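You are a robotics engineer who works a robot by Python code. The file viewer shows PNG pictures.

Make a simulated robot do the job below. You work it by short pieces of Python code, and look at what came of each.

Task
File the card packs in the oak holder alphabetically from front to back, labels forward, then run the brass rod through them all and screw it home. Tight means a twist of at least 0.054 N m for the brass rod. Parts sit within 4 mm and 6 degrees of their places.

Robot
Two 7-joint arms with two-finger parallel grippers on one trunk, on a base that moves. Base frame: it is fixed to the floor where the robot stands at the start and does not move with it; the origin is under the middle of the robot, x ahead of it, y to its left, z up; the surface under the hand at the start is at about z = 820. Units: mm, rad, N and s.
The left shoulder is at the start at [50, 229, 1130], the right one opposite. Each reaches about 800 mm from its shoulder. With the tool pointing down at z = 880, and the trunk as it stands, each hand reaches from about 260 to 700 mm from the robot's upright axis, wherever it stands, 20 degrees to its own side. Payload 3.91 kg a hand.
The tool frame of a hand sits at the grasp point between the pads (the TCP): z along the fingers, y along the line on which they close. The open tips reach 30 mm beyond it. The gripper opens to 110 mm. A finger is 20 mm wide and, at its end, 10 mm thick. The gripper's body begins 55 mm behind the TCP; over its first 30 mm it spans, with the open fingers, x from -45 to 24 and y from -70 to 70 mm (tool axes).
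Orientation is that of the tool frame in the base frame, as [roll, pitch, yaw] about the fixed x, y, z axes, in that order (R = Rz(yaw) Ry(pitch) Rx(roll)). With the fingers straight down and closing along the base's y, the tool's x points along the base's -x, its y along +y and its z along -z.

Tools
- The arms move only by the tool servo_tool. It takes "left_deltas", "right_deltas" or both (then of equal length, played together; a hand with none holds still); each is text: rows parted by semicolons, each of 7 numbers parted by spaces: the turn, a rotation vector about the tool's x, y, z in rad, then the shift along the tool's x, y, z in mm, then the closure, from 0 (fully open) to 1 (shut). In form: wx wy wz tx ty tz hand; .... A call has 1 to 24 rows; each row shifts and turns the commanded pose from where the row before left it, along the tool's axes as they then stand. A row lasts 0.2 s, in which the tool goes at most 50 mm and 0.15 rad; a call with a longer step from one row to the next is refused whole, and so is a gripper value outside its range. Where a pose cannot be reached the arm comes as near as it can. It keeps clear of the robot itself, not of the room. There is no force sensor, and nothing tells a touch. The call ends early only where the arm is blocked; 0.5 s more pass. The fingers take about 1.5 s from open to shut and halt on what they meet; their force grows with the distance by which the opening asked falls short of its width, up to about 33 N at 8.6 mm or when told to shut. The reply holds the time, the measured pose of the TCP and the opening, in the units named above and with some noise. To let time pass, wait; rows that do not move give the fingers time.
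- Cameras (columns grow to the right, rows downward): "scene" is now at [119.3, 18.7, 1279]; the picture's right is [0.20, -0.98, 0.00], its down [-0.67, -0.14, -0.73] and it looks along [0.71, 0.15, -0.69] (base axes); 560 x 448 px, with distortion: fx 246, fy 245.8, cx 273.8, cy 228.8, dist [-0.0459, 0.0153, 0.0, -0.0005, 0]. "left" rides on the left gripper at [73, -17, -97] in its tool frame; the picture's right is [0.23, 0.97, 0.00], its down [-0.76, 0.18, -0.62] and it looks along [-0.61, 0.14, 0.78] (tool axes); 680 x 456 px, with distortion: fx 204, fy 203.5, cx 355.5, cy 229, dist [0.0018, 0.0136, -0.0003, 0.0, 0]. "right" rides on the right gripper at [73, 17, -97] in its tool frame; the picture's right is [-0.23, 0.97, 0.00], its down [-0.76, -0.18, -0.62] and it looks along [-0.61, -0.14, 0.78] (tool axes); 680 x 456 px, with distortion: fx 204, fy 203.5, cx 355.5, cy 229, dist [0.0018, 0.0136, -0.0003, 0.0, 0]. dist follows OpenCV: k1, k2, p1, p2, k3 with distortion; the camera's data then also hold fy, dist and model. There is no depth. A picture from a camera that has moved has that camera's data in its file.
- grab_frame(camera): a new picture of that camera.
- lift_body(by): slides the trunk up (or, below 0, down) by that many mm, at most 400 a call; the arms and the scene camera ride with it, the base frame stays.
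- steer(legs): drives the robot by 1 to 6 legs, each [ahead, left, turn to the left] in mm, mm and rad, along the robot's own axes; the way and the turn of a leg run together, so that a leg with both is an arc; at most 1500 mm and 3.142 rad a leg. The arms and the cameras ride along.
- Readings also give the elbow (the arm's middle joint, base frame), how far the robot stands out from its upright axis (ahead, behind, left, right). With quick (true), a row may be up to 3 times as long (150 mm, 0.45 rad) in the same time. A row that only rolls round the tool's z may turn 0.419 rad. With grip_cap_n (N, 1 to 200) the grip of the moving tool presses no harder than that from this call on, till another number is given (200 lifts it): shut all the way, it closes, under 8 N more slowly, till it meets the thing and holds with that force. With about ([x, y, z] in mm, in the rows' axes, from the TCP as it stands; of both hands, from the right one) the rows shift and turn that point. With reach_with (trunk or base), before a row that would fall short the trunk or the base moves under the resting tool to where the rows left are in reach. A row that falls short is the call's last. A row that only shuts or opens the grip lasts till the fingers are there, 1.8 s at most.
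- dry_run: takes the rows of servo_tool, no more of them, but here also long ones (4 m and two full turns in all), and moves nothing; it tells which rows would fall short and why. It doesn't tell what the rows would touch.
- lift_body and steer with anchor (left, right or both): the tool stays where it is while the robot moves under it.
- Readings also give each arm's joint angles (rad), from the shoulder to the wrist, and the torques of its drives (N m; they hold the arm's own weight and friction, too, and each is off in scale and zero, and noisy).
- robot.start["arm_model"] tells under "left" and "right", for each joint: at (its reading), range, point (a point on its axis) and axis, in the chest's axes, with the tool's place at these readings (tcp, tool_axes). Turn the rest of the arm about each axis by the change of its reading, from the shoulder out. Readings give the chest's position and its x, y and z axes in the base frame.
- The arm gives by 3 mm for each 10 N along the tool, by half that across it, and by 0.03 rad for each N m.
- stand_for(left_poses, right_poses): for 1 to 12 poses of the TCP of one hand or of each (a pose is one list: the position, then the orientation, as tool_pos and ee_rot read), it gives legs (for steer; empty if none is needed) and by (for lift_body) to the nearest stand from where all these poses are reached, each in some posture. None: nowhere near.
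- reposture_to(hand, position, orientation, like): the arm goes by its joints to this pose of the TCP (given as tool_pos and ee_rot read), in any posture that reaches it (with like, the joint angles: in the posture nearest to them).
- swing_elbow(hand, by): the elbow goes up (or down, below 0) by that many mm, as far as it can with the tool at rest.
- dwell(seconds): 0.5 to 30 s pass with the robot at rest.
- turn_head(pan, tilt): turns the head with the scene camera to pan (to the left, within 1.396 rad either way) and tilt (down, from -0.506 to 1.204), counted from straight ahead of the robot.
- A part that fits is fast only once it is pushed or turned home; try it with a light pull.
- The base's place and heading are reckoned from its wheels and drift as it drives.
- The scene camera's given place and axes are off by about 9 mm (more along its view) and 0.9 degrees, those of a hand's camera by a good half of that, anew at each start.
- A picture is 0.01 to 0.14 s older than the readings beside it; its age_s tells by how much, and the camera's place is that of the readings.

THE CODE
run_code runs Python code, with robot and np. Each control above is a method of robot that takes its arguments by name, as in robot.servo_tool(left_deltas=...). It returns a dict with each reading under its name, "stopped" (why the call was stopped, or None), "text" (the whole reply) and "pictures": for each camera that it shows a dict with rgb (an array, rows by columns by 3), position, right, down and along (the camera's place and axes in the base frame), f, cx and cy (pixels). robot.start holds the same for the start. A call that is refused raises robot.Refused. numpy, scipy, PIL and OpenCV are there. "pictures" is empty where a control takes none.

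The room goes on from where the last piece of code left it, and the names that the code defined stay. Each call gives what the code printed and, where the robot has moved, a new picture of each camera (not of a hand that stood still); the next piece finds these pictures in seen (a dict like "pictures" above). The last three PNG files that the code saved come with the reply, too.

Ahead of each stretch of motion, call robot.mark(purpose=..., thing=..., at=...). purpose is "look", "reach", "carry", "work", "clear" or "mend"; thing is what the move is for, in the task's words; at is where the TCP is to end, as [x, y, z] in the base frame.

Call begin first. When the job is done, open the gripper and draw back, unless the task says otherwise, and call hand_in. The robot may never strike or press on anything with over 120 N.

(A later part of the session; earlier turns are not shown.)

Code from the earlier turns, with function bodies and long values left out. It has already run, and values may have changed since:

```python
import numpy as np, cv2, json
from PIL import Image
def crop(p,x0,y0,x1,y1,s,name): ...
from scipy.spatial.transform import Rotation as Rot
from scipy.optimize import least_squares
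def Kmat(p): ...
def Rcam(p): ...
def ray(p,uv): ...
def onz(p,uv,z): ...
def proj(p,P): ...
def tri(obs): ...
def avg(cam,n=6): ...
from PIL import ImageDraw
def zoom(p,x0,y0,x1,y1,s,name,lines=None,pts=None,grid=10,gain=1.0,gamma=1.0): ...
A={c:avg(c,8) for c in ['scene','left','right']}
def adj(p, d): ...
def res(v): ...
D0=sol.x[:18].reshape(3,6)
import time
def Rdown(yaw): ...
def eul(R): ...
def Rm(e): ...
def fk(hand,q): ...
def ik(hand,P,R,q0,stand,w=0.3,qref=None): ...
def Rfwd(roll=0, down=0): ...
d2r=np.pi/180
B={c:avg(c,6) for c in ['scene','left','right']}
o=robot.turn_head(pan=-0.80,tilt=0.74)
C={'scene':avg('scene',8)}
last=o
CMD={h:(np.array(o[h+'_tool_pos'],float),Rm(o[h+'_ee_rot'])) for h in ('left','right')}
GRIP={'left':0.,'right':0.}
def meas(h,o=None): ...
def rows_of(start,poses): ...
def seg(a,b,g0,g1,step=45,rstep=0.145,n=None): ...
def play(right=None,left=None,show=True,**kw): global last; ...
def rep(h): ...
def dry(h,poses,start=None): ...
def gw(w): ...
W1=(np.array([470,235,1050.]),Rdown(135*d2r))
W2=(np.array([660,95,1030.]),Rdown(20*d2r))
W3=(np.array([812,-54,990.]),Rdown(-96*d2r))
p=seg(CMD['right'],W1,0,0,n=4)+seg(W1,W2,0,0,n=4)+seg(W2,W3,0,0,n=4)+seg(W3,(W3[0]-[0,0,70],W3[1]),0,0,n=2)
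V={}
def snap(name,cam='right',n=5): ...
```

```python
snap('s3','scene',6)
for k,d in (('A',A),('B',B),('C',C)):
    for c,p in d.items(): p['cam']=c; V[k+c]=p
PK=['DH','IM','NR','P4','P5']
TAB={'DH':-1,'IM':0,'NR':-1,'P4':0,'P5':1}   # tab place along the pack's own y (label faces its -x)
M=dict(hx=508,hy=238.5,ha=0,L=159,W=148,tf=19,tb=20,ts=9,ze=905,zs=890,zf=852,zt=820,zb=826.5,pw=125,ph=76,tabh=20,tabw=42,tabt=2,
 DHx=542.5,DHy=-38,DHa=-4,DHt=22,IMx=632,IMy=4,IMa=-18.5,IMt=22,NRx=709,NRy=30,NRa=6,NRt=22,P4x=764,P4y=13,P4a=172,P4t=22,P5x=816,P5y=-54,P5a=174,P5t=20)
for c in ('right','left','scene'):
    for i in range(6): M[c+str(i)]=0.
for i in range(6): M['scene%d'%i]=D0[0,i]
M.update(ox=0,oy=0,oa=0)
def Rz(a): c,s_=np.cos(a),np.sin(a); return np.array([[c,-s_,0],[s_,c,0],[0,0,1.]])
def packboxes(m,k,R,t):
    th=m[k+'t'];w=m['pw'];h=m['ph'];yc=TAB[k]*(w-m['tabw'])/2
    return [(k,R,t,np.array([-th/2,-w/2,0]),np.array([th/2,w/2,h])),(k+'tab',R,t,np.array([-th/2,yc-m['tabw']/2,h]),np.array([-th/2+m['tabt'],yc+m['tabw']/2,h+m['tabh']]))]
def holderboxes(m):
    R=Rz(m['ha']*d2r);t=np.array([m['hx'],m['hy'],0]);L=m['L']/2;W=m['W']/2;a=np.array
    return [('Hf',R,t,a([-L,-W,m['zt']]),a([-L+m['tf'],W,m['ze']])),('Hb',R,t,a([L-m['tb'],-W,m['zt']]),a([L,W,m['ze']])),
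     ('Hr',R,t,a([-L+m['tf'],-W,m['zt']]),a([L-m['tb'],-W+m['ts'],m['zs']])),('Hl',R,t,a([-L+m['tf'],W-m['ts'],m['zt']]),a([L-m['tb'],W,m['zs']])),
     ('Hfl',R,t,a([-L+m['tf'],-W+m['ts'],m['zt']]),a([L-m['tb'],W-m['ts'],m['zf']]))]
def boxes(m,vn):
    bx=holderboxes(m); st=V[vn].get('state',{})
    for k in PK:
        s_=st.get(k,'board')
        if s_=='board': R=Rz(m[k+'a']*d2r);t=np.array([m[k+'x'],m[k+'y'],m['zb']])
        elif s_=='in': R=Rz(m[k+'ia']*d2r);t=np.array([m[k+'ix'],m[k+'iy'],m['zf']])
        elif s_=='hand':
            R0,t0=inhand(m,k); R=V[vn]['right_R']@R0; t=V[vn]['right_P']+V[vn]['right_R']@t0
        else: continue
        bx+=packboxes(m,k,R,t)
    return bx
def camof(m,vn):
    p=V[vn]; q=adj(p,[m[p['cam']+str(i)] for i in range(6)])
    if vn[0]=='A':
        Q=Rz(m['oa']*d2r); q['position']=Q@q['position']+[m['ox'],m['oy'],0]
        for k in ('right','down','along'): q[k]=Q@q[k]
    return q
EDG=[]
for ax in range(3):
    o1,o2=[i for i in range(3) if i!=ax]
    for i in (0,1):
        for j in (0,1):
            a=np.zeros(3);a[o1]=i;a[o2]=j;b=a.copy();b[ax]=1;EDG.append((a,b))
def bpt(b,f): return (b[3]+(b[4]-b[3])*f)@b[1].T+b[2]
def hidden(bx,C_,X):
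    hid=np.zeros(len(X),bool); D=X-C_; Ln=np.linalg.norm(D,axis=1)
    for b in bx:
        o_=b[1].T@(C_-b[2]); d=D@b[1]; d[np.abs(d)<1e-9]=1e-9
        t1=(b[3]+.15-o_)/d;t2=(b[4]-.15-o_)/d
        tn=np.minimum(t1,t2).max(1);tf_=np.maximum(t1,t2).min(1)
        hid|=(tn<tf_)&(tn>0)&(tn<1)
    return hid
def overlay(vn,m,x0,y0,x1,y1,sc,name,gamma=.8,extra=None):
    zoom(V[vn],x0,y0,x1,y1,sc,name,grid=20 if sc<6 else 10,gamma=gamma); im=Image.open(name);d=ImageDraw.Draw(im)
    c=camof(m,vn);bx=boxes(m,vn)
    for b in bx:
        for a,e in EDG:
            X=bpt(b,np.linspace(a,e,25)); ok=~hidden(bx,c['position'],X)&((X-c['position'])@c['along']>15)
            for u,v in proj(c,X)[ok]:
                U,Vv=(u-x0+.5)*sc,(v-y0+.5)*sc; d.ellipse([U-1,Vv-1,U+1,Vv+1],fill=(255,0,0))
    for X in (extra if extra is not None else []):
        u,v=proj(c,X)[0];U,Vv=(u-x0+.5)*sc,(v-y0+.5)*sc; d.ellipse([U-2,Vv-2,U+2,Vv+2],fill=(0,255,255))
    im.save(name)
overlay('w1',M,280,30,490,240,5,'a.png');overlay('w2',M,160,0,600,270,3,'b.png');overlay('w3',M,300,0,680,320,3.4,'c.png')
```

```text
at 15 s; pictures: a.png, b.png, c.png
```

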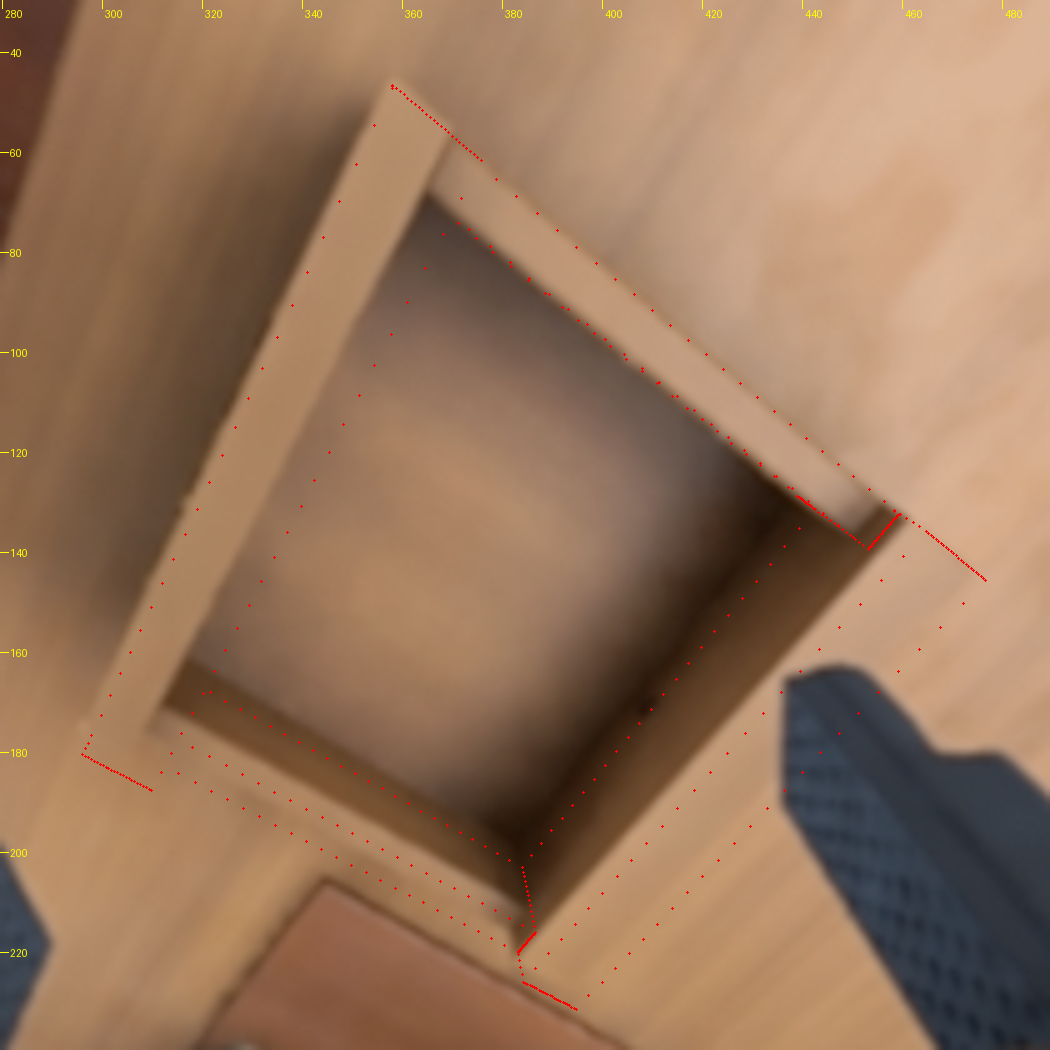

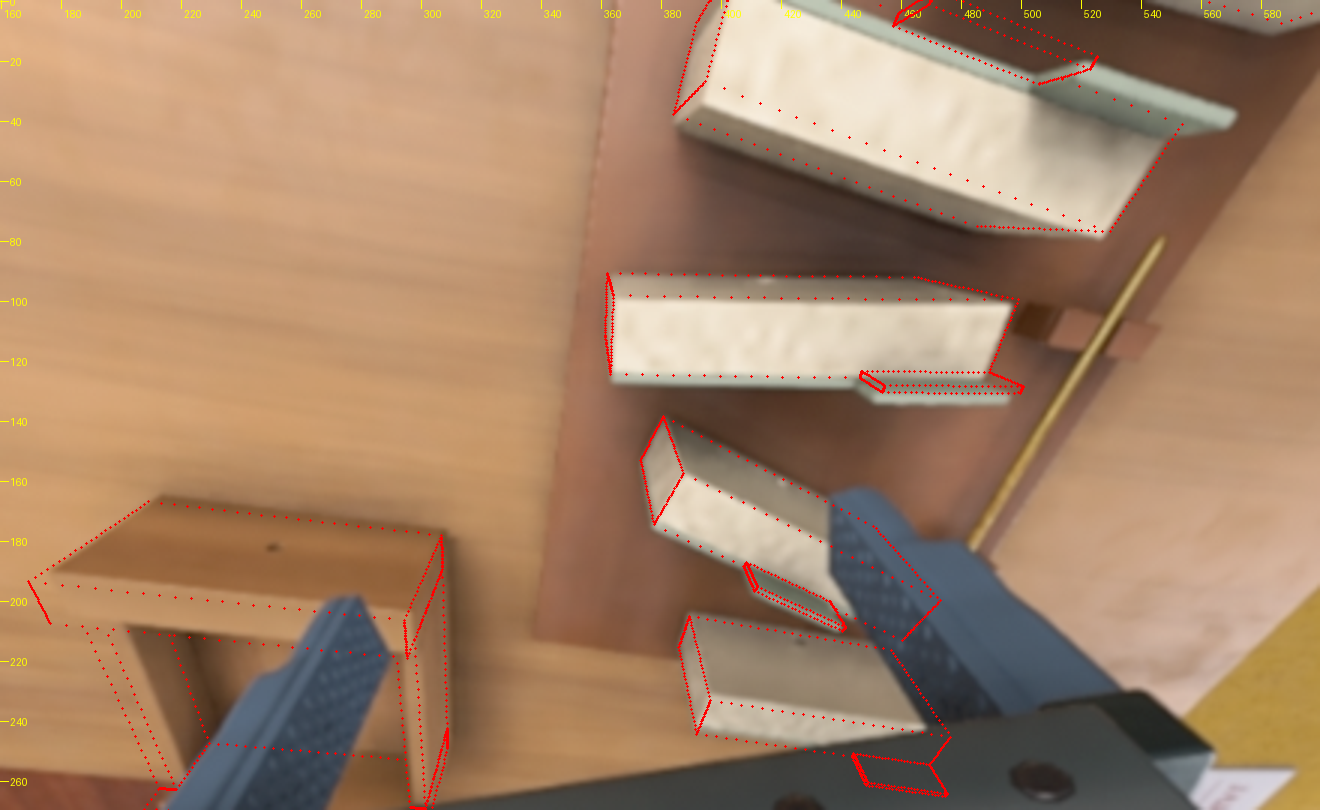

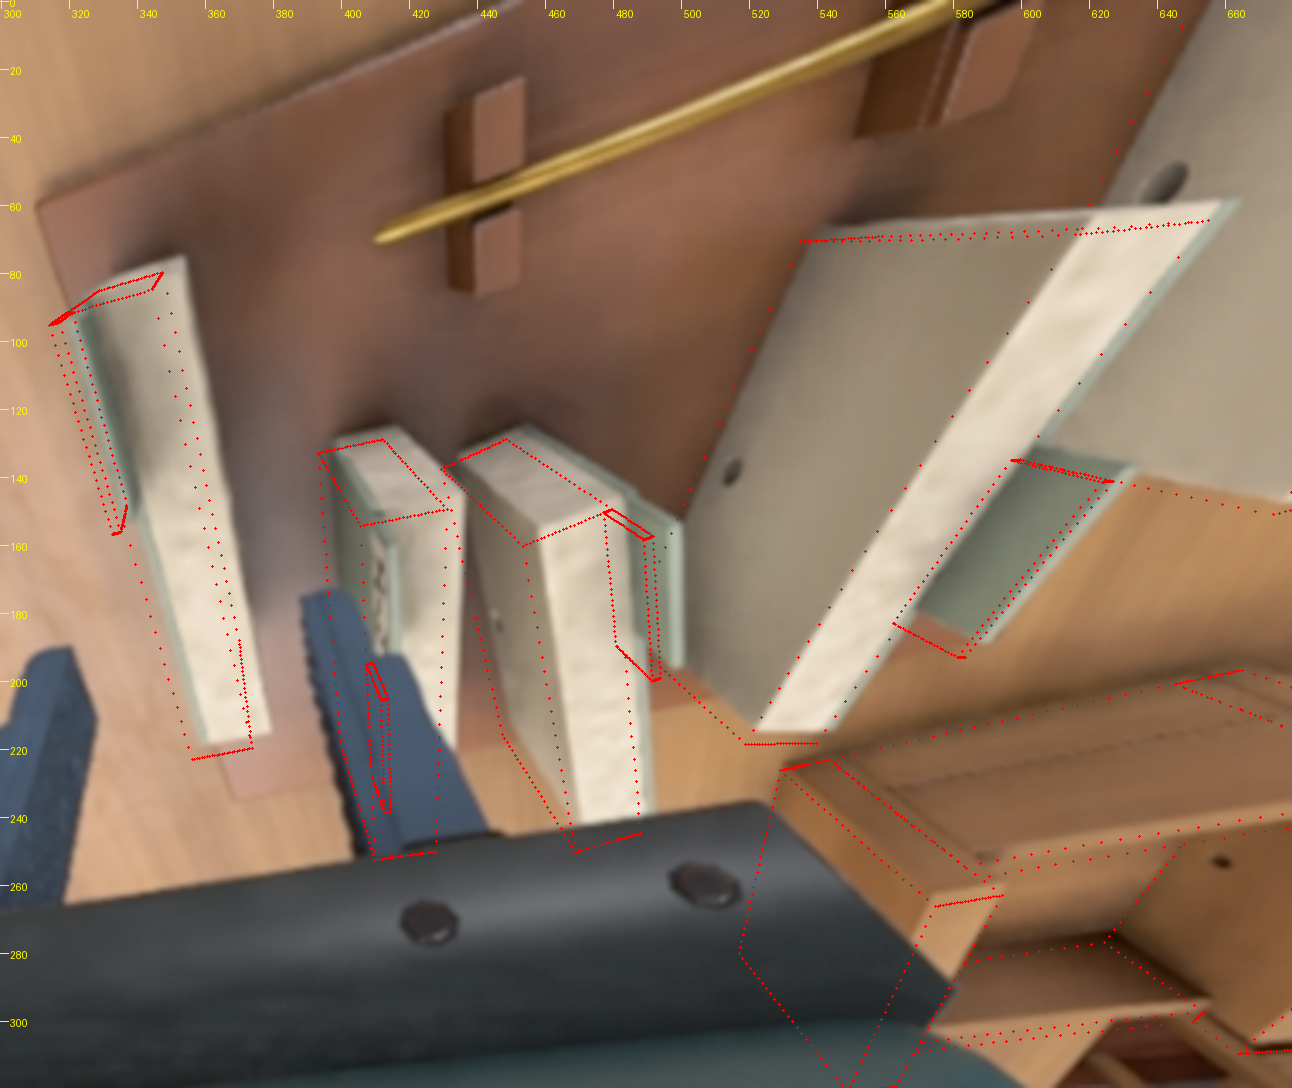

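```python
from scipy.ndimage import map_coordinates, gaussian_filter, binary_dilation
TAB['P4']=1
def getmask(vn):
    p=V[vn]
    if 'mask' in p: return p['mask']
    a=p['rgb'].astype(float); r_,g_,b_=a[...,0],a[...,1],a[...,2]
    mk=(b_>r_*1.18+3)&(b_>g_*0.9)
    if p['cam']=='scene': mk|=(g_>r_*1.3+3)
    mk=cv2.morphologyEx(mk.astype(np.uint8),cv2.MORPH_OPEN,np.ones((3,3),np.uint8))
    if p['cam']=='right': cv2.fillPoly(mk,[np.array([(70,456),(160,335),(195,281),(505,232),(542,229),(566,250),(582,292),(680,390),(680,456)],np.int32)],1)
    if p['cam']=='left': cv2.fillPoly(mk,[np.array([(0,456),(0,430),(90,360),(90,320),(150,258),(200,278),(520,312),(562,392),(640,456)],np.int32)],1)
    mk=binary_dilation(mk>0,iterations=4); mk[:3]=mk[-3:]=True; mk[:,:3]=mk[:,-3:]=True
    p['mask']=mk; return mk
def findedges(m,vn,rad,only=None,thr=3.0,sp=4):
    p=V[vn]; c=camof(m,vn); bx=boxes(m,vn); mk=getmask(vn); H,Wd=mk.shape
    img=p['rgb'].astype(float); S=[]
    for bi,b in enumerate(bx):
        for a,e in EDG:
            E=bpt(b,np.array([a,e])); dep=(E-c['position'])@c['along']
            if dep.min()<15: continue
            ee=proj(c,E); Lp=np.linalg.norm(ee[1]-ee[0])
            if Lp<6 or Lp>1500: continue
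            n=int(max(1,(Lp-4)//sp)); f=(2+(np.arange(n)+.5)*(Lp-4)/n)/Lp
            Fr=a+(e-a)*f[:,None]; X=bpt(b,Fr); uv=proj(c,X); tg=proj(c,X+(E[1]-E[0])*1e-3)-uv; tg/=np.linalg.norm(tg,axis=1,keepdims=True)
            cz=((X-c['position'])@c['along'])/np.linalg.norm(X-c['position'],axis=1)
            ok=~hidden(bx,c['position'],X)&(uv[:,0]>3)&(uv[:,0]<Wd-4)&(uv[:,1]>3)&(uv[:,1]<H-4)&(cz>0.42)
            for i in np.where(ok)[0]:
                if not mk[int(uv[i,1]),int(uv[i,0])]: S.append((bi,Fr[i],uv[i],tg[i],X[i]))
    if not S: return []
    U=np.array([x[2] for x in S]);T=np.array([x[3] for x in S]);XX=np.array([x[4] for x in S]);N=np.c_[-T[:,1],T[:,0]]
    ds=np.arange(-rad-1.5,rad+1.51,.25); out=[]
    G=U[:,None,None,:]+N[:,None,None,:]*ds[None,:,None,None]+T[:,None,None,:]*np.array([-1.5,-.5,.5,1.5])[None,None,:,None]
    pr=np.stack([map_coordinates(img[...,ch],[G[...,1],G[...,0]],order=3,mode='nearest').mean(2) for ch in range(3)],-1)
    g=np.linalg.norm(gaussian_filter(pr,(0,2,0),order=(0,1,0)),axis=2)*4
    for i,sx in enumerate(S):
        if only and not any(bx[sx[0]][0].startswith(x) for x in only): continue
        dU=U-U[i]; dn=np.abs(dU@N[i]); dt=np.abs(dU@T[i])
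        if np.any((dn>0.6)&(dn<2.6)&(dt<2.5)&(np.abs(T@T[i])>.8)): continue
        gi=g[i]; pk=np.where((gi[1:-1]>gi[:-2])&(gi[1:-1]>=gi[2:]))[0]+1; pk=pk[np.abs(ds[pk])<=rad]
        if not len(pk): continue
        j=pk[np.argmax(gi[pk]*np.exp(-ds[pk]**2/(2*(rad*.7)**2)))]
        if gi[j]<thr: continue
        d=ds[j]+.25*.5*(gi[j-1]-gi[j+1])/(gi[j-1]-2*gi[j]+gi[j+1]-1e-9)
        out.append((sx[0],sx[1],U[i]+N[i]*d,N[i],min(1,gi[j]/15)))
    return out
PRI={}
for c,sc in (('right',.55),('left',.55),('scene',1)):
    for i in range(6): PRI[c+str(i)]=(0,0.011*sc if i<3 else 6*sc)
PTS=[]  # extra point observations: (view, function of model -> 3D, uv)
def efit(m,views,free,rads=(6,4,3,2,2),only=None,verbose=True,thr=3.0):
    m=dict(m)
    for rad in rads:
        E={}
        for vn in views:
            e=findedges(m,vn,rad,only,thr)
            if e: E[vn]=[np.array([x[i] for x in e]) for i in range(5)]
        x0=np.array([m[k] for k in free],float); sc=np.array([0.003 if k[:-1] in('right','left','scene') and int(k[-1])<3 else 1. for k in free])
        def rs(x,split=False):
            mm=dict(m);mm.update(zip(free,x0+x*sc));out=[]
            for vn,(bi,Fr,uv,N,w) in E.items():
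                c=camof(mm,vn);bx=boxes(mm,vn);X=np.zeros((len(bi),3))
                for j in np.unique(bi): X[bi==j]=bpt(bx[j],Fr[bi==j])
                d=((proj(c,X)-uv)*N).sum(1); out.append(d if split else d*w/0.4)
            if split: return out
            for vn,fn,uv in PTS:
                if vn in views: out.append((proj(camof(mm,vn),fn(mm))[0]-uv)/0.25)
            out.append(np.array([(mm[k]-PRI[k][0])/PRI[k][1] if k in PRI else (mm[k]-m[k])/20 for k in free]))
            return np.concatenate(out)
        so=least_squares(rs,np.zeros(len(free)),loss='cauchy' if rad<=3 else 'soft_l1',max_nfev=15,diff_step=None)
        rr=rs(so.x,True); m.update(zip(free,x0+so.x*sc))
    if verbose:
        print({vn:(len(x),round(float(np.median(np.abs(x))),2)) for vn,x in zip(E,rr)})
        sd=np.sqrt(np.diag(np.linalg.pinv(so.jac.T@so.jac)))*sc
        print(', '.join('%s %.2f(%.2f)'%((k,np.degrees(m[k]),np.degrees(e)) if s_<1 else (k,m[k],e)) for k,e,s_ in zip(free,sd,sc)))
    return m
camk=lambda c:[c+str(i) for i in range(6)]
HK=['hx','hy','ha','L','W','tf','tb','ts','ze','zs','zf','zt']
PKK=[k+x for k in PK for x in 'xyat']+['zb','pw','ph','tabh','tabw']
M.update(tf=16,tb=16,L=155,hx=505,hy=240,W=145,P5x=813,P5y=-57,P4x=761,P4y=11,NRx=706,IMx=630,tabh=16)
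t0=time.time()
M1=efit(M,['w1','w2','w3','Bright','Aright','Aleft','Ascene','Cscene','s3','Bscene','Bleft'],HK+PKK+camk('right')+camk('left')+camk('scene')+['ox','oy','oa'],rads=(7,5,4,3,2,2))
print(time.time()-t0)
overlay('w1',M1,280,30,490,240,5,'a.png');overlay('w2',M1,160,0,600,270,3,'b.png');overlay('w3',M1,300,0,680,320,3.4,'c.png')
```

```text
{'w1': (336, 0.22), 'w2': (511, 0.18), 'w3': (552, 0.25), 'Bright': (632, 0.2), 'Aright': (441, 0.31), 'Aleft': (249, 0.37), 'Ascene': (316, 0.22), 'Cscene': (337, 0.16), 's3': (359, 0.16), 'Bscene': (180, 0.11), 'Bleft': (155, 0.41)}
hx 506.12(0.06), hy 236.76(0.05), ha -0.26(0.04), L 159.38(0.14), W 145.63(0.11), tf 13.83(0.08), tb 21.94(0.15), ts 8.95(0.07), ze 899.73(3.28), zs 884.41(3.29), zf 844.33(3.29), zt 815.99(3.29), DHx 539.58(0.07), DHy -37.75(0.10), DHa -3.71(0.09), DHt 23.90(0.13), IMx 628.05(0.06), IMy 4.09(0.08), IMa -18.01(0.07), IMt 24.01(0.09), NRx 704.48(0.07), NRy 29.78(0.11), NRa 6.16(0.07), NRt 23.69(0.12), P4x 759.83(0.05), P4y 13.57(0.08), P4a 173.13(0.05), P4t 24.01(0.06), P5x 811.13(0.10), P5y -53.18(0.16), P5a 175.37(0.13), P5t 22.05(0.18), zb 823.00(3.27), pw 124.97(0.10), ph 74.89(0.10), tabh 20.13(0.23), tabw 42.85(0.30), right0 -0.44(0.02), right1 -0.10(0.01), right2 -0.38(0.01), right3 -0.28(0.10), right4 0.11(2.03), right5 1.18(2.58), left0 0.70(0.11), left1 -0.39(0.08), left2 -0.72(0.03), left3 5.19(0.54), left4 -8.67(2.16), left5 3.64(2.62), scene0 -0.63(0.04), scene1 -0.97(0.05), scene2 -0.39(0.02), scene3 -0.37(0.57), scene4 9.65(2.44), scene5 18.67(2.24), ox 0.79(0.14), oy 2.52(0.30), oa -0.46(0.03)
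78.25621461868286
at 15 s; pictures: a.png, b.png, c.png
```

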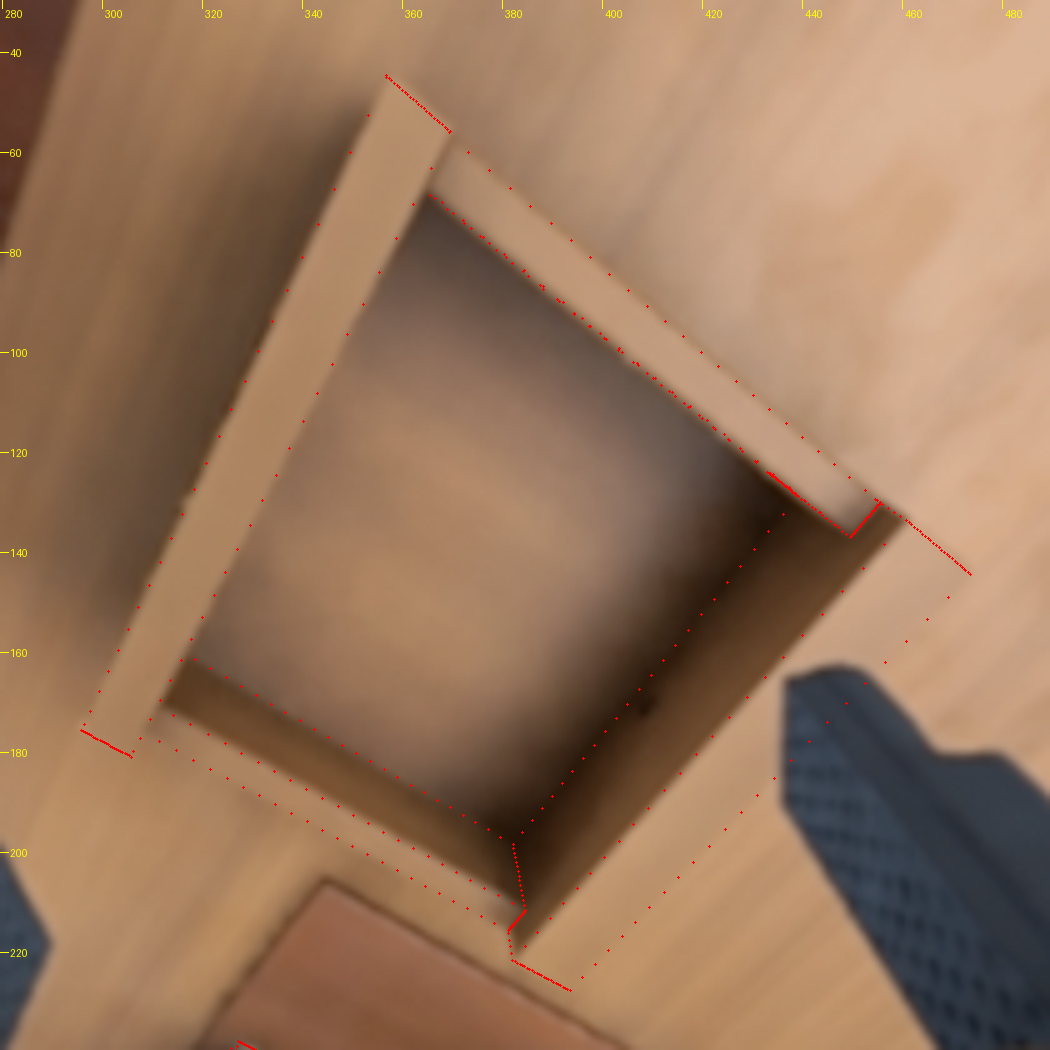

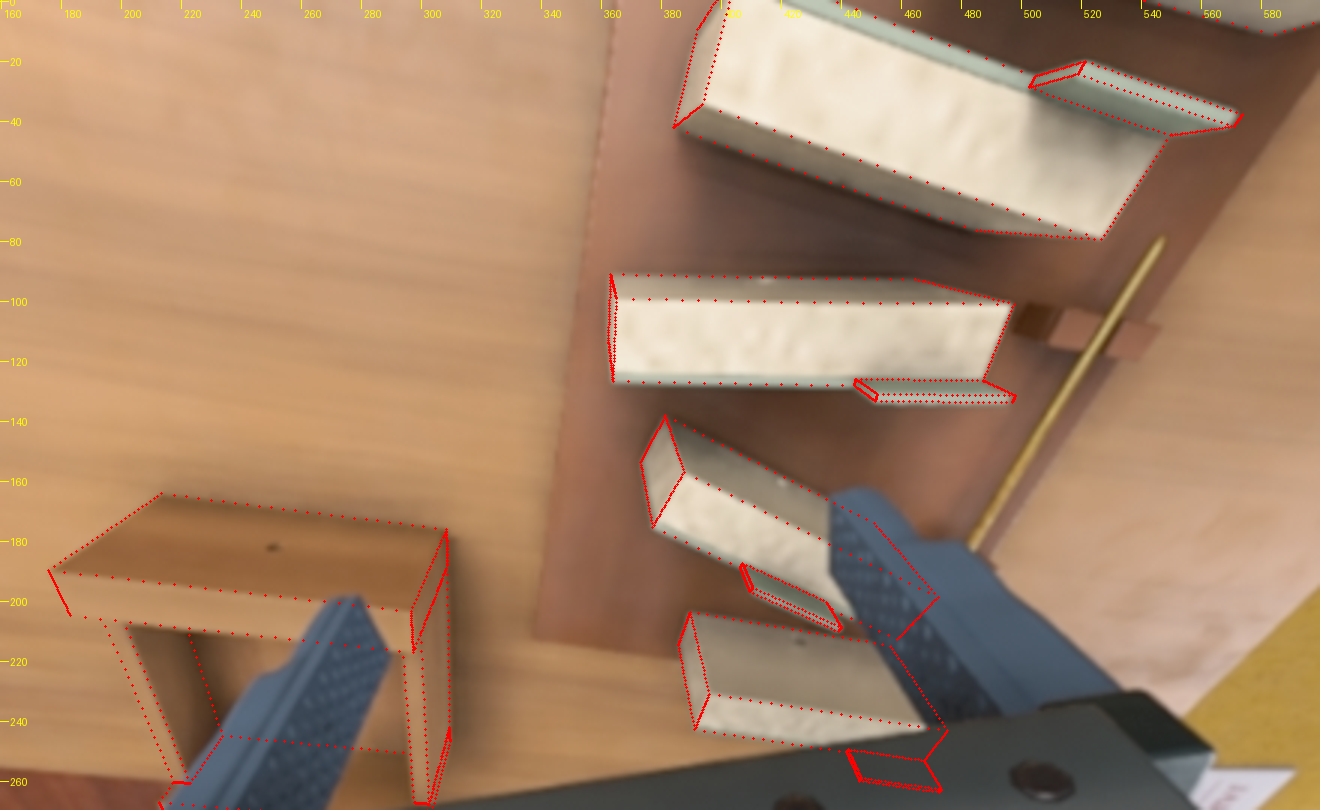

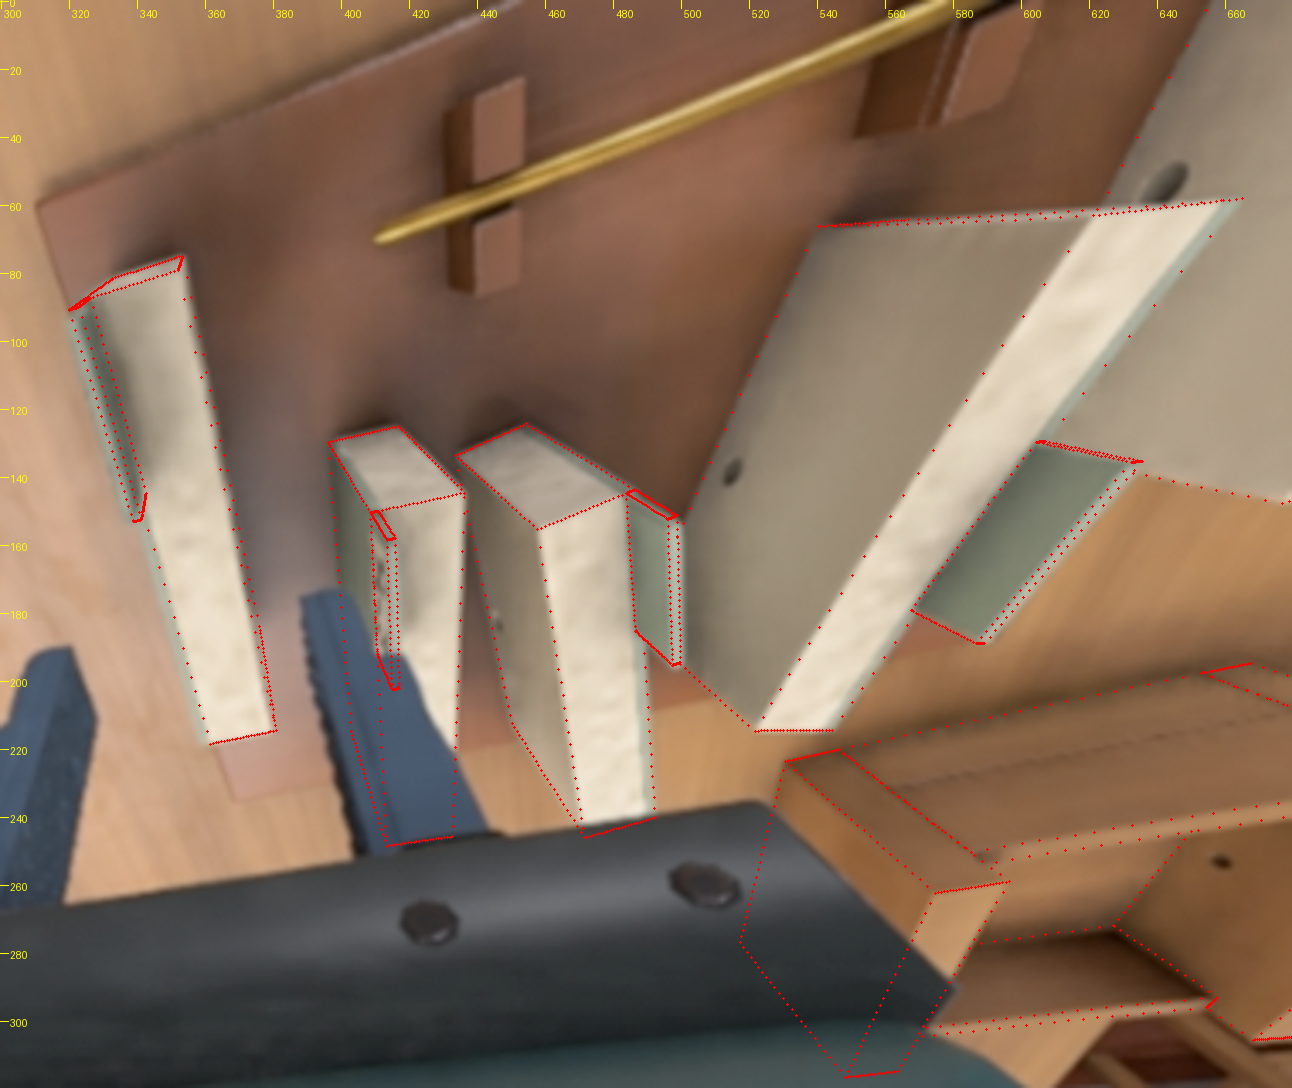

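```python
def rect(vn,m,O,ex,ey,w,h,sc,gamma=.8):
    c=camof(m,vn); xs=np.arange(0,w,1/sc); ys=np.arange(0,h,1/sc)
    X=np.array(O)+xs[None,:,None]*np.array(ex)+ys[:,None,None]*np.array(ey)
    uv=proj(c,X.reshape(-1,3)).reshape(len(ys),len(xs),2).astype(np.float32)
    im=cv2.remap(V[vn]['rgb'],uv[...,0],uv[...,1],cv2.INTER_CUBIC)
    return (255*(im/255.)**gamma).astype(np.uint8)
b=[b for b in boxes(M1,'w3') if b[0]=='P4tab'][0]
O=bpt(b,np.array([0,1,1.])); ex=-b[1][:,1]; 
Image.fromarray(rect('w3',M1,O-ex*8+[0,0,10],ex,[0,0,-1],60,45,8)).save('a.png')
zoom(V['w2'],255,150,480,235,6,'b.png',gamma=.6)
zoom(V['w3'],285,160,430,235,9,'c.png',gamma=.6)
```

```text
at 15 s; pictures: a.png, b.png, c.png
```

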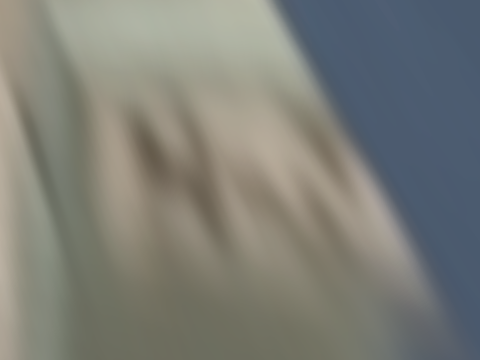

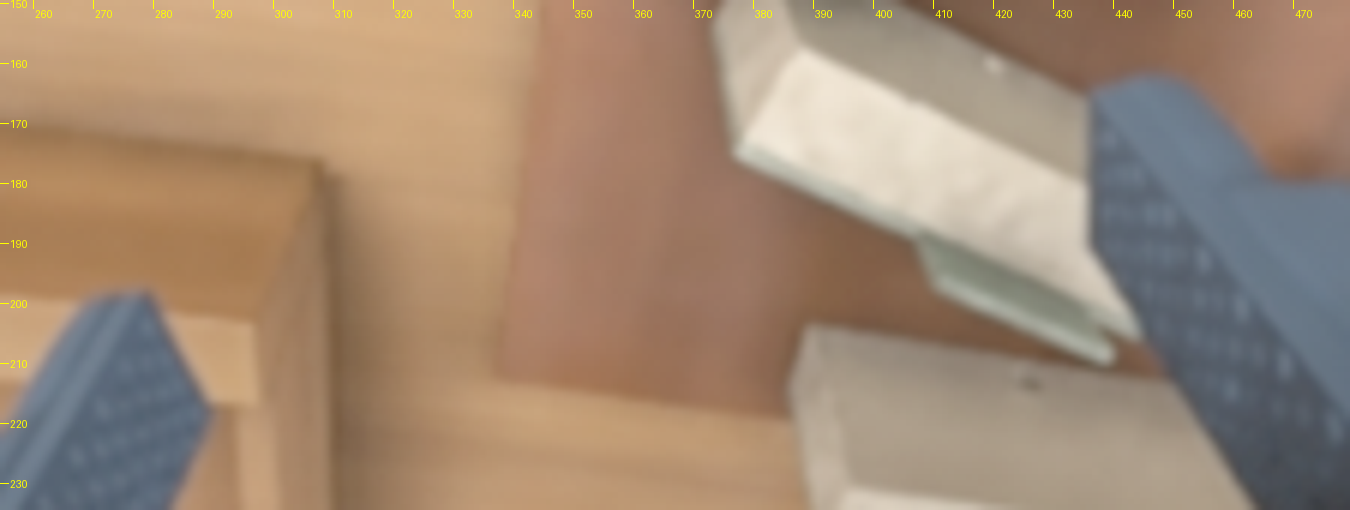

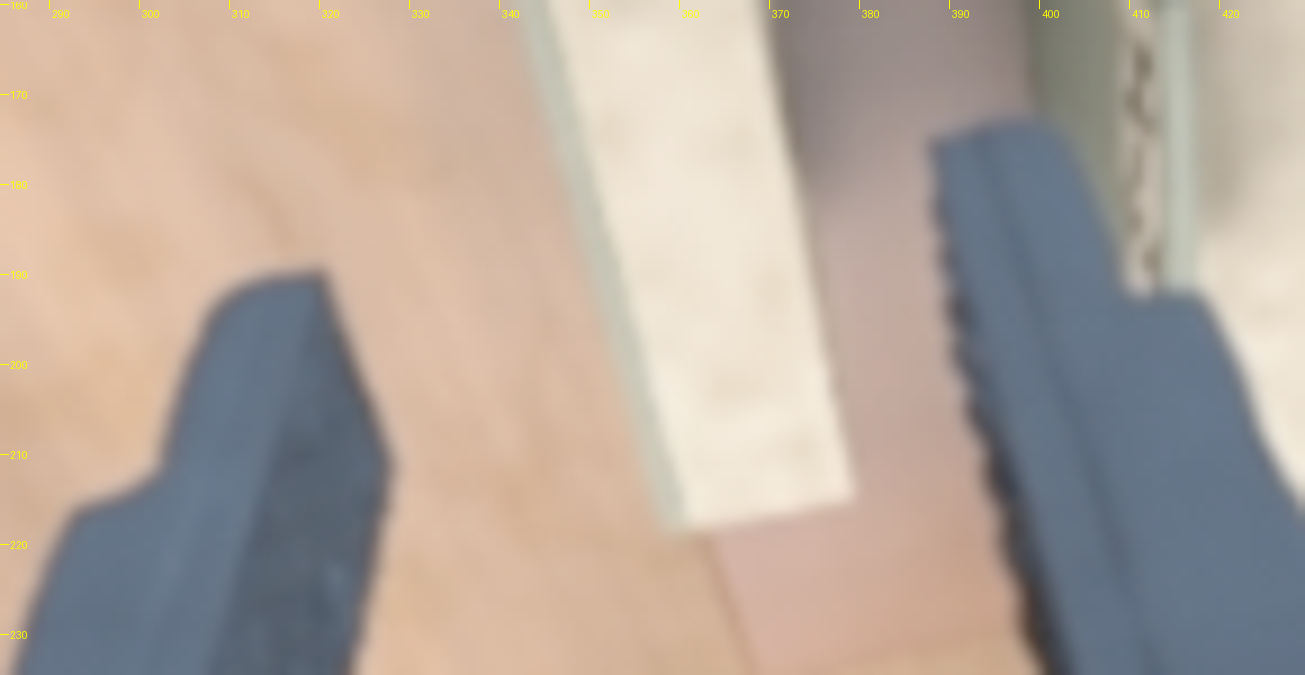

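```python
def toolcam(m,vn):
    c=camof(m,vn); p=V[vn]; h=p['cam']; P,R=p[h+'_P'],p[h+'_R']; q=dict(c)
    q['position']=R.T@(c['position']-P)
    for k in ('right','down','along'): q[k]=R.T@c[k]
    return q
for vn in ('w1','w2','w3'):
    m0=dict(M1); m0.update({k:0 for k in camk('right')}); print(vn,toolcam(m0,vn)['position'].round(2),toolcam(m0,vn)['along'].round(4),toolcam(M1,vn)['position'].round(2))
tips=[('w2',(10,-55.05),(279.5,197.8)),('w2',(-10,-55.05),(290.2,217.8)),('w2',(10,55.05),(435.8,164.8)),('w2',(-10,55.05),(435.8,190.3)),('w3',(10,-23.05),(320.7,189.3)),('w3',(-10,-23.05),(328.3,210.8)),('w3',(10,23.05),(387.5,174.8))]
for vn,xy,uv in tips:
    c=toolcam(M1,vn); d=ray(c,uv)[0]; print(xy,(c['position']+d*(30-c['position'][2])/d[2]).round(2))
def f(x):
    return np.concatenate([proj(toolcam(M1,vn),[np.sign(xy[0])*x[3]+x[0],xy[1]+x[1]+np.sign(xy[1])*x[4],x[2]])[0]-uv for vn,xy,uv in tips])
so=least_squares(f,[0,0,30,10,0]);print(so.x.round(2),so.fun.round(2))
```

```text
w1 [ 71.52  19.2  -96.46] [-0.6059 -0.142   0.7827] [ 70.79  18.74 -95.61]
w2 [ 72.54  17.57 -96.48] [-0.6059 -0.1414  0.7828] [ 71.8   17.11 -95.63]
w3 [ 70.73  17.72 -97.63] [-0.6064 -0.1436  0.7821] [ 69.99  17.26 -96.78]
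(10, -55.05) [ 12.36 -52.32  30.  ]
(-10, -55.05) [ -5.49 -52.23  30.  ]
(10, 55.05) [12.85 54.56 30.  ]
(-10, 55.05) [-5.56 54.92 30.  ]
(10, -23.05) [ 10.   -22.12  30.  ]
(-10, -23.05) [ -8.23 -22.5   30.  ]
(10, 23.05) [10.27 24.21 30.  ]
[-0.9   0.36 36.26  9.33  1.31] [ 0.31  1.17  0.09  0.95  0.41  2.03 -0.15  1.02 -0.56 -1.7  -0.17 -2.05
  0.03 -1.53]
at 15 s; pictures: none, as the robot has not moved
```

```python
MOUNT={}
for h in ('right','left'):
    ts=[];Rs=[]
    for p,o_ in ((A[h],robot.start),(B[h],o)):
        P,R=meas(h,o_); ts.append(R.T@(p['position']-P)); Rs.append(R.T@Rcam(p).T)
    print(h,np.round(ts,2),[x.round(4).tolist() for x in Rs])
    MOUNT[h]=[np.mean(ts,0),Rot.from_matrix(Rs).mean().as_matrix()]
# the two mounts mirror each other: average them
Sm=np.diag([1,-1,1.]);Sc=np.diag([-1,1,1.])
tm=(MOUNT['right'][0]+Sm@MOUNT['left'][0])/2; Rmm=Rot.from_matrix([MOUNT['right'][1],Sm@MOUNT['left'][1]@Sc]).mean().as_matrix()
MOUNT={'right':(tm,Rmm),'left':(Sm@tm,Sm@Rmm@Sc)};print(MOUNT)
def toolof(p):
    t,Rc=MOUNT[p['cam']]; R=Rcam(p).T@Rc.T; return p['position']-R@t,R
for vn,p in V.items():
    if p['cam']!='scene': p[p['cam']+'_P'],p[p['cam']+'_R']=toolof(p)
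for vn,Wp in zip(('w1','w2','w3'),(W1,W2,W3)): print(vn,(V[vn]['right_P']-Wp[0]).round(2),np.degrees(Rot.from_matrix(V[vn]['right_R']@Wp[1].T).as_rotvec()).round(2))
for i in range(4):
    g=robot.grab_frame(camera='right'); p=g['pictures']['right'];p['cam']='right'; print(toolof(p)[0].round(2),g['taken'],g['text'])
for vn,xy,uv in tips:
    c=toolcam(M1,vn); d=ray(c,uv)[0]; print(xy,(c['position']+d*(30-c['position'][2])/d[2]).round(2))
so=least_squares(f,[0,0,30,10,0]);print(so.x.round(2),so.fun.round(2))
```

```text
right [[ 73.31  16.51 -97.52]
 [ 72.1   16.22 -96.34]] [[[-0.2273, -0.7623, -0.606], [0.9738, -0.1765, -0.1433], [0.0022, -0.6227, 0.7824]], [[-0.2269, -0.7606, -0.6083], [0.9739, -0.1777, -0.1411], [-0.0007, -0.6244, 0.7811]]]
left [[ 73.43 -17.04 -97.31]
 [ 73.   -17.5  -97.34]] [[[0.2261, -0.7621, -0.6067], [0.9741, 0.1774, 0.1402], [0.0008, -0.6227, 0.7825]], [[0.2247, -0.761, -0.6086], [0.9744, 0.1764, 0.1391], [0.0015, -0.6243, 0.7812]]]
{'right': (array([ 72.96136135,  16.81844325, -97.12565306]), array([[-2.26250865e-01, -7.61489218e-01, -6.07408197e-01],
       [ 9.74069044e-01, -1.77007049e-01, -1.40918422e-01],
       [-2.07673509e-04, -6.23540436e-01,  7.81791073e-01]])), 'left': (array([ 72.96136135, -16.81844325, -97.12565306]), array([[ 2.26250865e-01, -7.61489218e-01, -6.07408197e-01],
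       [ 9.74069044e-01,  1.77007049e-01,  1.40918422e-01],
       [ 2.07673509e-04, -6.23540436e-01,  7.81791073e-01]]))}
w1 [ 2.69  1.8  -1.08] [ 0.03  0.02 -0.25]
w2 [ 0.71 -0.12 -0.37] [-0.02 -0.19  0.03]
w3 [ 0.74  2.36 -1.63] [-0.14  0.09 -0.03]
[812.74 -51.64 988.37]  taken
[812.74 -51.64 988.37]  taken
[812.74 -51.64 988.37]  taken
[812.74 -51.64 988.37]  taken
(10, -55.05) [ 12.25 -53.34  30.  ]
(-10, -55.05) [ -5.73 -53.28  30.  ]
(10, 55.05) [12.61 54.16 30.  ]
(-10, 55.05) [-5.93 54.52 30.  ]
(10, -23.05) [ 12.23 -22.59  30.  ]
(-10, -23.05) [ -5.94 -22.9   30.  ]
(10, 23.05) [12.68 23.57 30.  ]
[ 0.31 -0.2  35.48  9.54  1.11] [-0.12 -0.24 -0.01  0.13  0.24  0.21 -0.32 -0.05 -0.21 -0.24  0.25 -0.16
  0.15  0.31]
at 15 s; pictures: none, as the robot has not moved
```

```python
last=robot.dwell(seconds=0.5); rep('right')
snap('w3b'); print(toolof(V['w3b'])[0].round(2))
V['w3b']['right_P'],V['w3b']['right_R']=toolof(V['w3b'])
M2=dict(M1)
for k in ('ze','zs','zf','zt','zb'): M2[k]+=5
for c,vn in (('right','w2'),('left','Aleft'),('scene','s3')):
    dd=Rcam(V[vn])@np.array([0,0,5.])
    for i in range(3): M2[c+str(3+i)]+=dd[i]
M2.update(P5t=24,P5x=812,tabt=3)
PRI['zt']=(821,0.05)
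M2=efit(M2,['w1','w2','w3','w3b','Bright','Cscene','s3','Bscene'],HK+PKK+camk('right')+camk('scene'),rads=(2,2))
overlay('w3b',M2,300,50,440,230,6,'a.png')
```

```text
right t 15.0 pos [813.1 -53.8 988. ] err [ 1.1  0.2 -2. ] rot err deg [-0.1   0.1   0.26] w 46.1 q [1.89, 1.307, -1.857, 0.932, -1.52, 1.641, 2.25] tq [8.29, -3.25, 4.55, -0.04, -0.01, -0.05, -0.16] elb [552.1, -198.4, 1156.4] chest [37.6, -20.8, 1132.1]
[812.79 -51.63 988.47]
{'w1': (335, 0.21), 'w2': (527, 0.19), 'w3': (623, 0.21), 'w3b': (621, 0.15), 'Bright': (636, 0.22), 'Cscene': (324, 0.19), 's3': (346, 0.18), 'Bscene': (180, 0.12)}
hx 506.02(0.07), hy 236.91(0.05), ha -0.25(0.04), L 159.02(0.16), W 145.60(0.14), tf 14.03(0.10), tb 21.49(0.17), ts 8.95(0.09), ze 905.27(0.23), zs 889.83(0.23), zf 849.86(0.25), zt 821.00(0.05), DHx 539.81(0.07), DHy -37.78(0.10), DHa -3.63(0.09), DHt 24.09(0.13), IMx 628.15(0.06), IMy 4.08(0.08), IMa -17.99(0.05), IMt 24.13(0.06), NRx 704.31(0.04), NRy 29.95(0.09), NRa 6.03(0.05), NRt 24.10(0.06), P4x 759.85(0.04), P4y 13.63(0.08), P4a 173.15(0.05), P4t 24.02(0.05), P5x 812.57(0.08), P5y -53.18(0.10), P5a 174.47(0.08), P5t 23.60(0.11), zb 828.91(0.26), pw 124.86(0.10), ph 74.80(0.09), tabh 20.76(0.06), tabw 42.44(0.25), right0 -0.41(0.02), right1 -0.12(0.01), right2 -0.44(0.01), right3 -0.02(0.10), right4 3.70(0.19), right5 -3.15(0.18), scene0 -0.57(0.04), scene1 -0.95(0.05), scene2 -0.39(0.02), scene3 -0.68(0.60), scene4 5.74(0.44), scene5 14.85(0.25)
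at 15 s; pictures: scene, a.png
```

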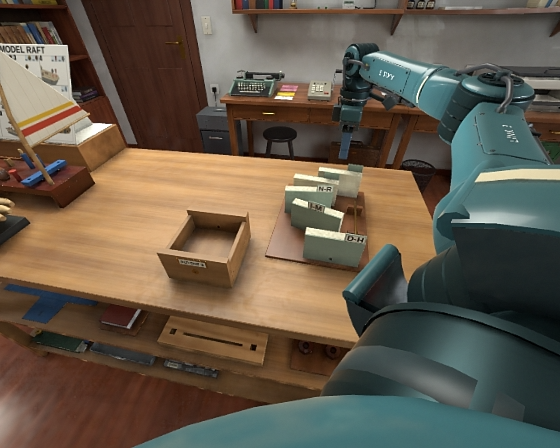

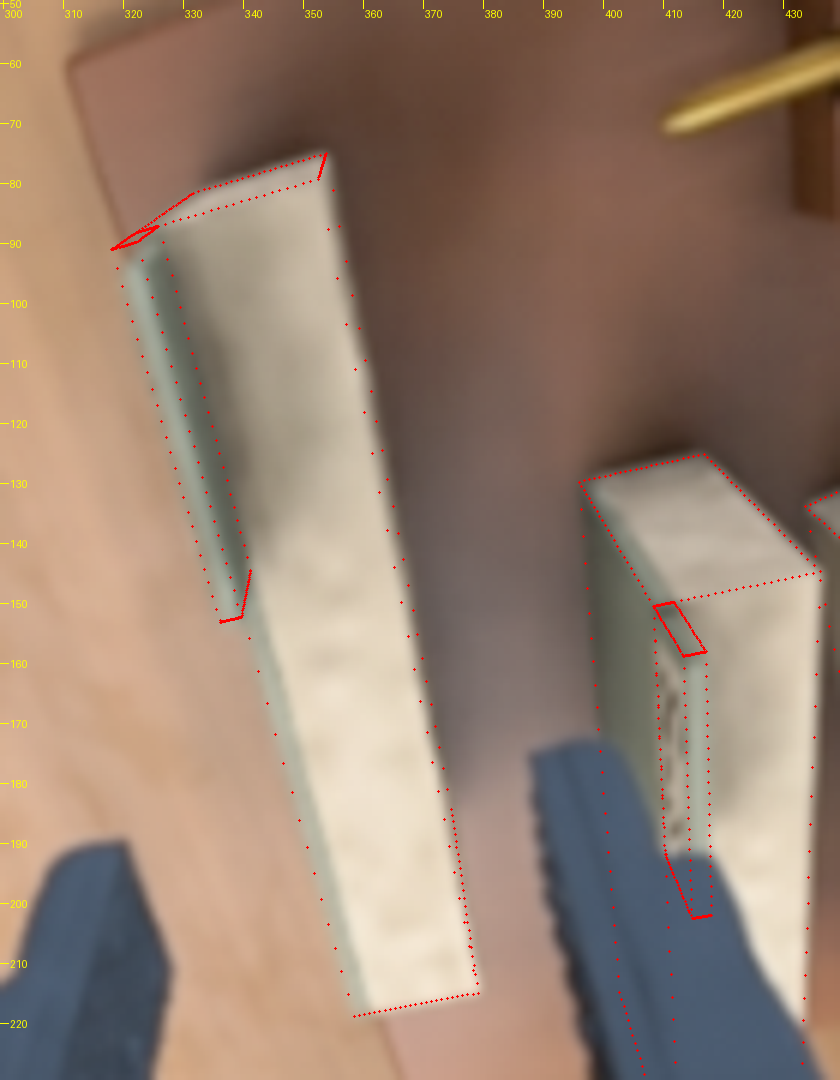

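```python
RD={'w1':([470.2,236.1,1049.7],Rot.from_rotvec(np.radians([-0.02,-0.06,-0.18])).as_matrix()@W1[1]),
    'w2':([660.7,95.6,1030.4],Rot.from_rotvec(np.radians([-0.12,-0.1,0])).as_matrix()@W2[1]),
    'w3b':meas('right'),'Bright':meas('right',o)}
def withpose(p,P,R):
    t,Rc=MOUNT[p['cam']]; q=dict(p); q['position']=np.array(P)+R@t; q['right'],q['down'],q['along']=(R@Rc).T; q[p['cam']+'_P']=np.array(P);q[p['cam']+'_R']=R; return q
for vn,(P,R) in RD.items():
    V['r'+vn]=withpose(V[vn],P,R); print(vn,(V[vn]['right_P']-P).round(2))
Ma=efit(M2,list(RD),HK+PKK+camk('right'),rads=(4,3,2,2))
Mb=efit(M2,['r'+k for k in RD],HK+PKK+camk('right'),rads=(4,3,2,2))
```

```text
w1 [ 2.49  0.7  -0.78]
w2 [ 0.01 -0.72 -0.77]
w3b [-0.31  2.17  0.47]
Bright [ 1.07  0.44 -0.7 ]
{'w1': (336, 0.17), 'w2': (535, 0.16), 'w3b': (612, 0.18), 'Bright': (631, 0.2)}
hx 506.02(0.07), hy 236.88(0.05), ha -0.29(0.05), L 159.38(0.17), W 145.28(0.17), tf 14.04(0.11), tb 21.92(0.18), ts 8.82(0.10), ze 904.84(0.28), zs 889.61(0.29), zf 849.77(0.35), zt 821.00(0.05), DHx 539.63(0.08), DHy -37.58(0.12), DHa -3.67(0.10), DHt 24.14(0.14), IMx 628.09(0.07), IMy 4.32(0.08), IMa -17.97(0.06), IMt 24.16(0.08), NRx 704.33(0.05), NRy 30.04(0.11), NRa 6.11(0.06), NRt 24.09(0.07), P4x 759.91(0.05), P4y 13.84(0.09), P4a 173.15(0.05), P4t 24.02(0.06), P5x 811.23(0.12), P5y -53.05(0.14), P5a 176.15(0.14), P5t 23.29(0.16), zb 828.19(0.33), pw 124.85(0.10), ph 74.82(0.11), tabh 20.80(0.08), tabw 41.96(0.24), right0 -0.45(0.02), right1 -0.08(0.01), right2 -0.40(0.01), right3 -0.46(0.11), right4 3.11(0.24), right5 -2.78(0.22)
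{'rw1': (335, 0.19), 'rw2': (532, 0.13), 'rw3b': (619, 0.15), 'rBright': (631, 0.24)}
hx 505.29(0.07), hy 236.48(0.05), ha -0.35(0.05), L 160.41(0.16), W 145.61(0.19), tf 14.05(0.11), tb 22.31(0.16), ts 9.00(0.11), ze 905.19(0.27), zs 889.92(0.27), zf 850.41(0.33), zt 821.00(0.05), DHx 538.02(0.08), DHy -38.89(0.12), DHa -3.74(0.10), DHt 24.16(0.14), IMx 626.91(0.07), IMy 3.13(0.09), IMa -17.96(0.06), IMt 24.26(0.08), NRx 703.50(0.04), NRy 28.78(0.10), NRa 6.02(0.05), NRt 24.20(0.06), P4x 759.46(0.05), P4y 12.38(0.10), P4a 172.97(0.05), P4t 24.25(0.06), P5x 810.40(0.09), P5y -54.49(0.12), P5a 174.65(0.10), P5t 20.62(0.14), zb 827.91(0.30), pw 125.30(0.12), ph 75.02(0.11), tabh 20.79(0.08), tabw 42.35(0.24), right0 -0.39(0.02), right1 -0.15(0.01), right2 -0.24(0.01), right3 0.71(0.12), right4 3.93(0.22), right5 -2.97(0.20)
at 15 s; pictures: none, as the robot has not moved
```

```python
def snapr(name,cam='right',n=4,state=None):
    q=snap(name,cam,n)
    if cam!='scene':
        q['read_P'],q['read_R']=meas(cam); q[cam+'_P'],q[cam+'_R']=toolof(q)
    q['state']=dict(state if state is not None else STATE); return q
STATE={k:'board' for k in PK}
M=dict(M2)
cur=V['w3b']['right_P']
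tgt=np.array([M['P5x'],M['P5y'],M['zb']+M['ph']-16+30])
G=(CMD['right'][0]+(tgt-cur)+[0,0,-1],Rdown((M['P5a']+90)*d2r)); print(G[0])
robot.mark(purpose='reach',thing='farthest card pack',at=list(G[0].round()))
play(right=seg(CMD['right'],G,gw(46),gw(42),n=4))
snapr('g5a')
play(right=[(G[0],G[1],1.0)])
STATE['P5']='hand'; snapr('g5b')
print(V['g5a']['right_P'],V['g5b']['right_P'])
b=[b for b in boxes(M,'w3') if b[0]=='P4tab'][0]
O=bpt(b,np.array([0,1,1.])); ex=-b[1][:,1]
Image.fromarray(rect('g5b',M,O-ex*8+[0,0,10],ex,[0,0,-1],60,45,8)).save('a.png')
zoom(V['g5b'],260,30,520,270,4,'b.png',gamma=.8,grid=20)
```

```text
[811.78006418 -55.54908366 918.24491487]
right t 16.7 pos [813.9 -54.8 918.2] err [ 2.1  0.7 -0. ] rot err deg [ 0.16 -0.16  0.14] w 42.4 q [1.712, 1.321, -1.874, 0.942, -1.442, 1.454, 2.239] tq [7.56, -1.76, 4.44, -0.87, 0.03, 0.01, -0.2] elb [552.2, -201.2, 1136.7] chest [37.7, -20.7, 1132.1]
right t 17.5 pos [813.7 -54.8 918.2] err [ 1.9  0.7 -0. ] rot err deg [ 0.17 -0.05  0.14] w 23.6 q [1.712, 1.321, -1.874, 0.942, -1.442, 1.454, 2.239] tq [7.71, -1.45, 4.37, -0.69, -0.07, -0.08, -0.18] elb [552.2, -201.2, 1136.7] chest [37.6, -20.8, 1132.1]
[814.59684532 -54.15512747 916.90865715] [814.43326848 -54.18815782 916.86865853]
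at 18 s; pictures: scene, right, a.png, b.png
```

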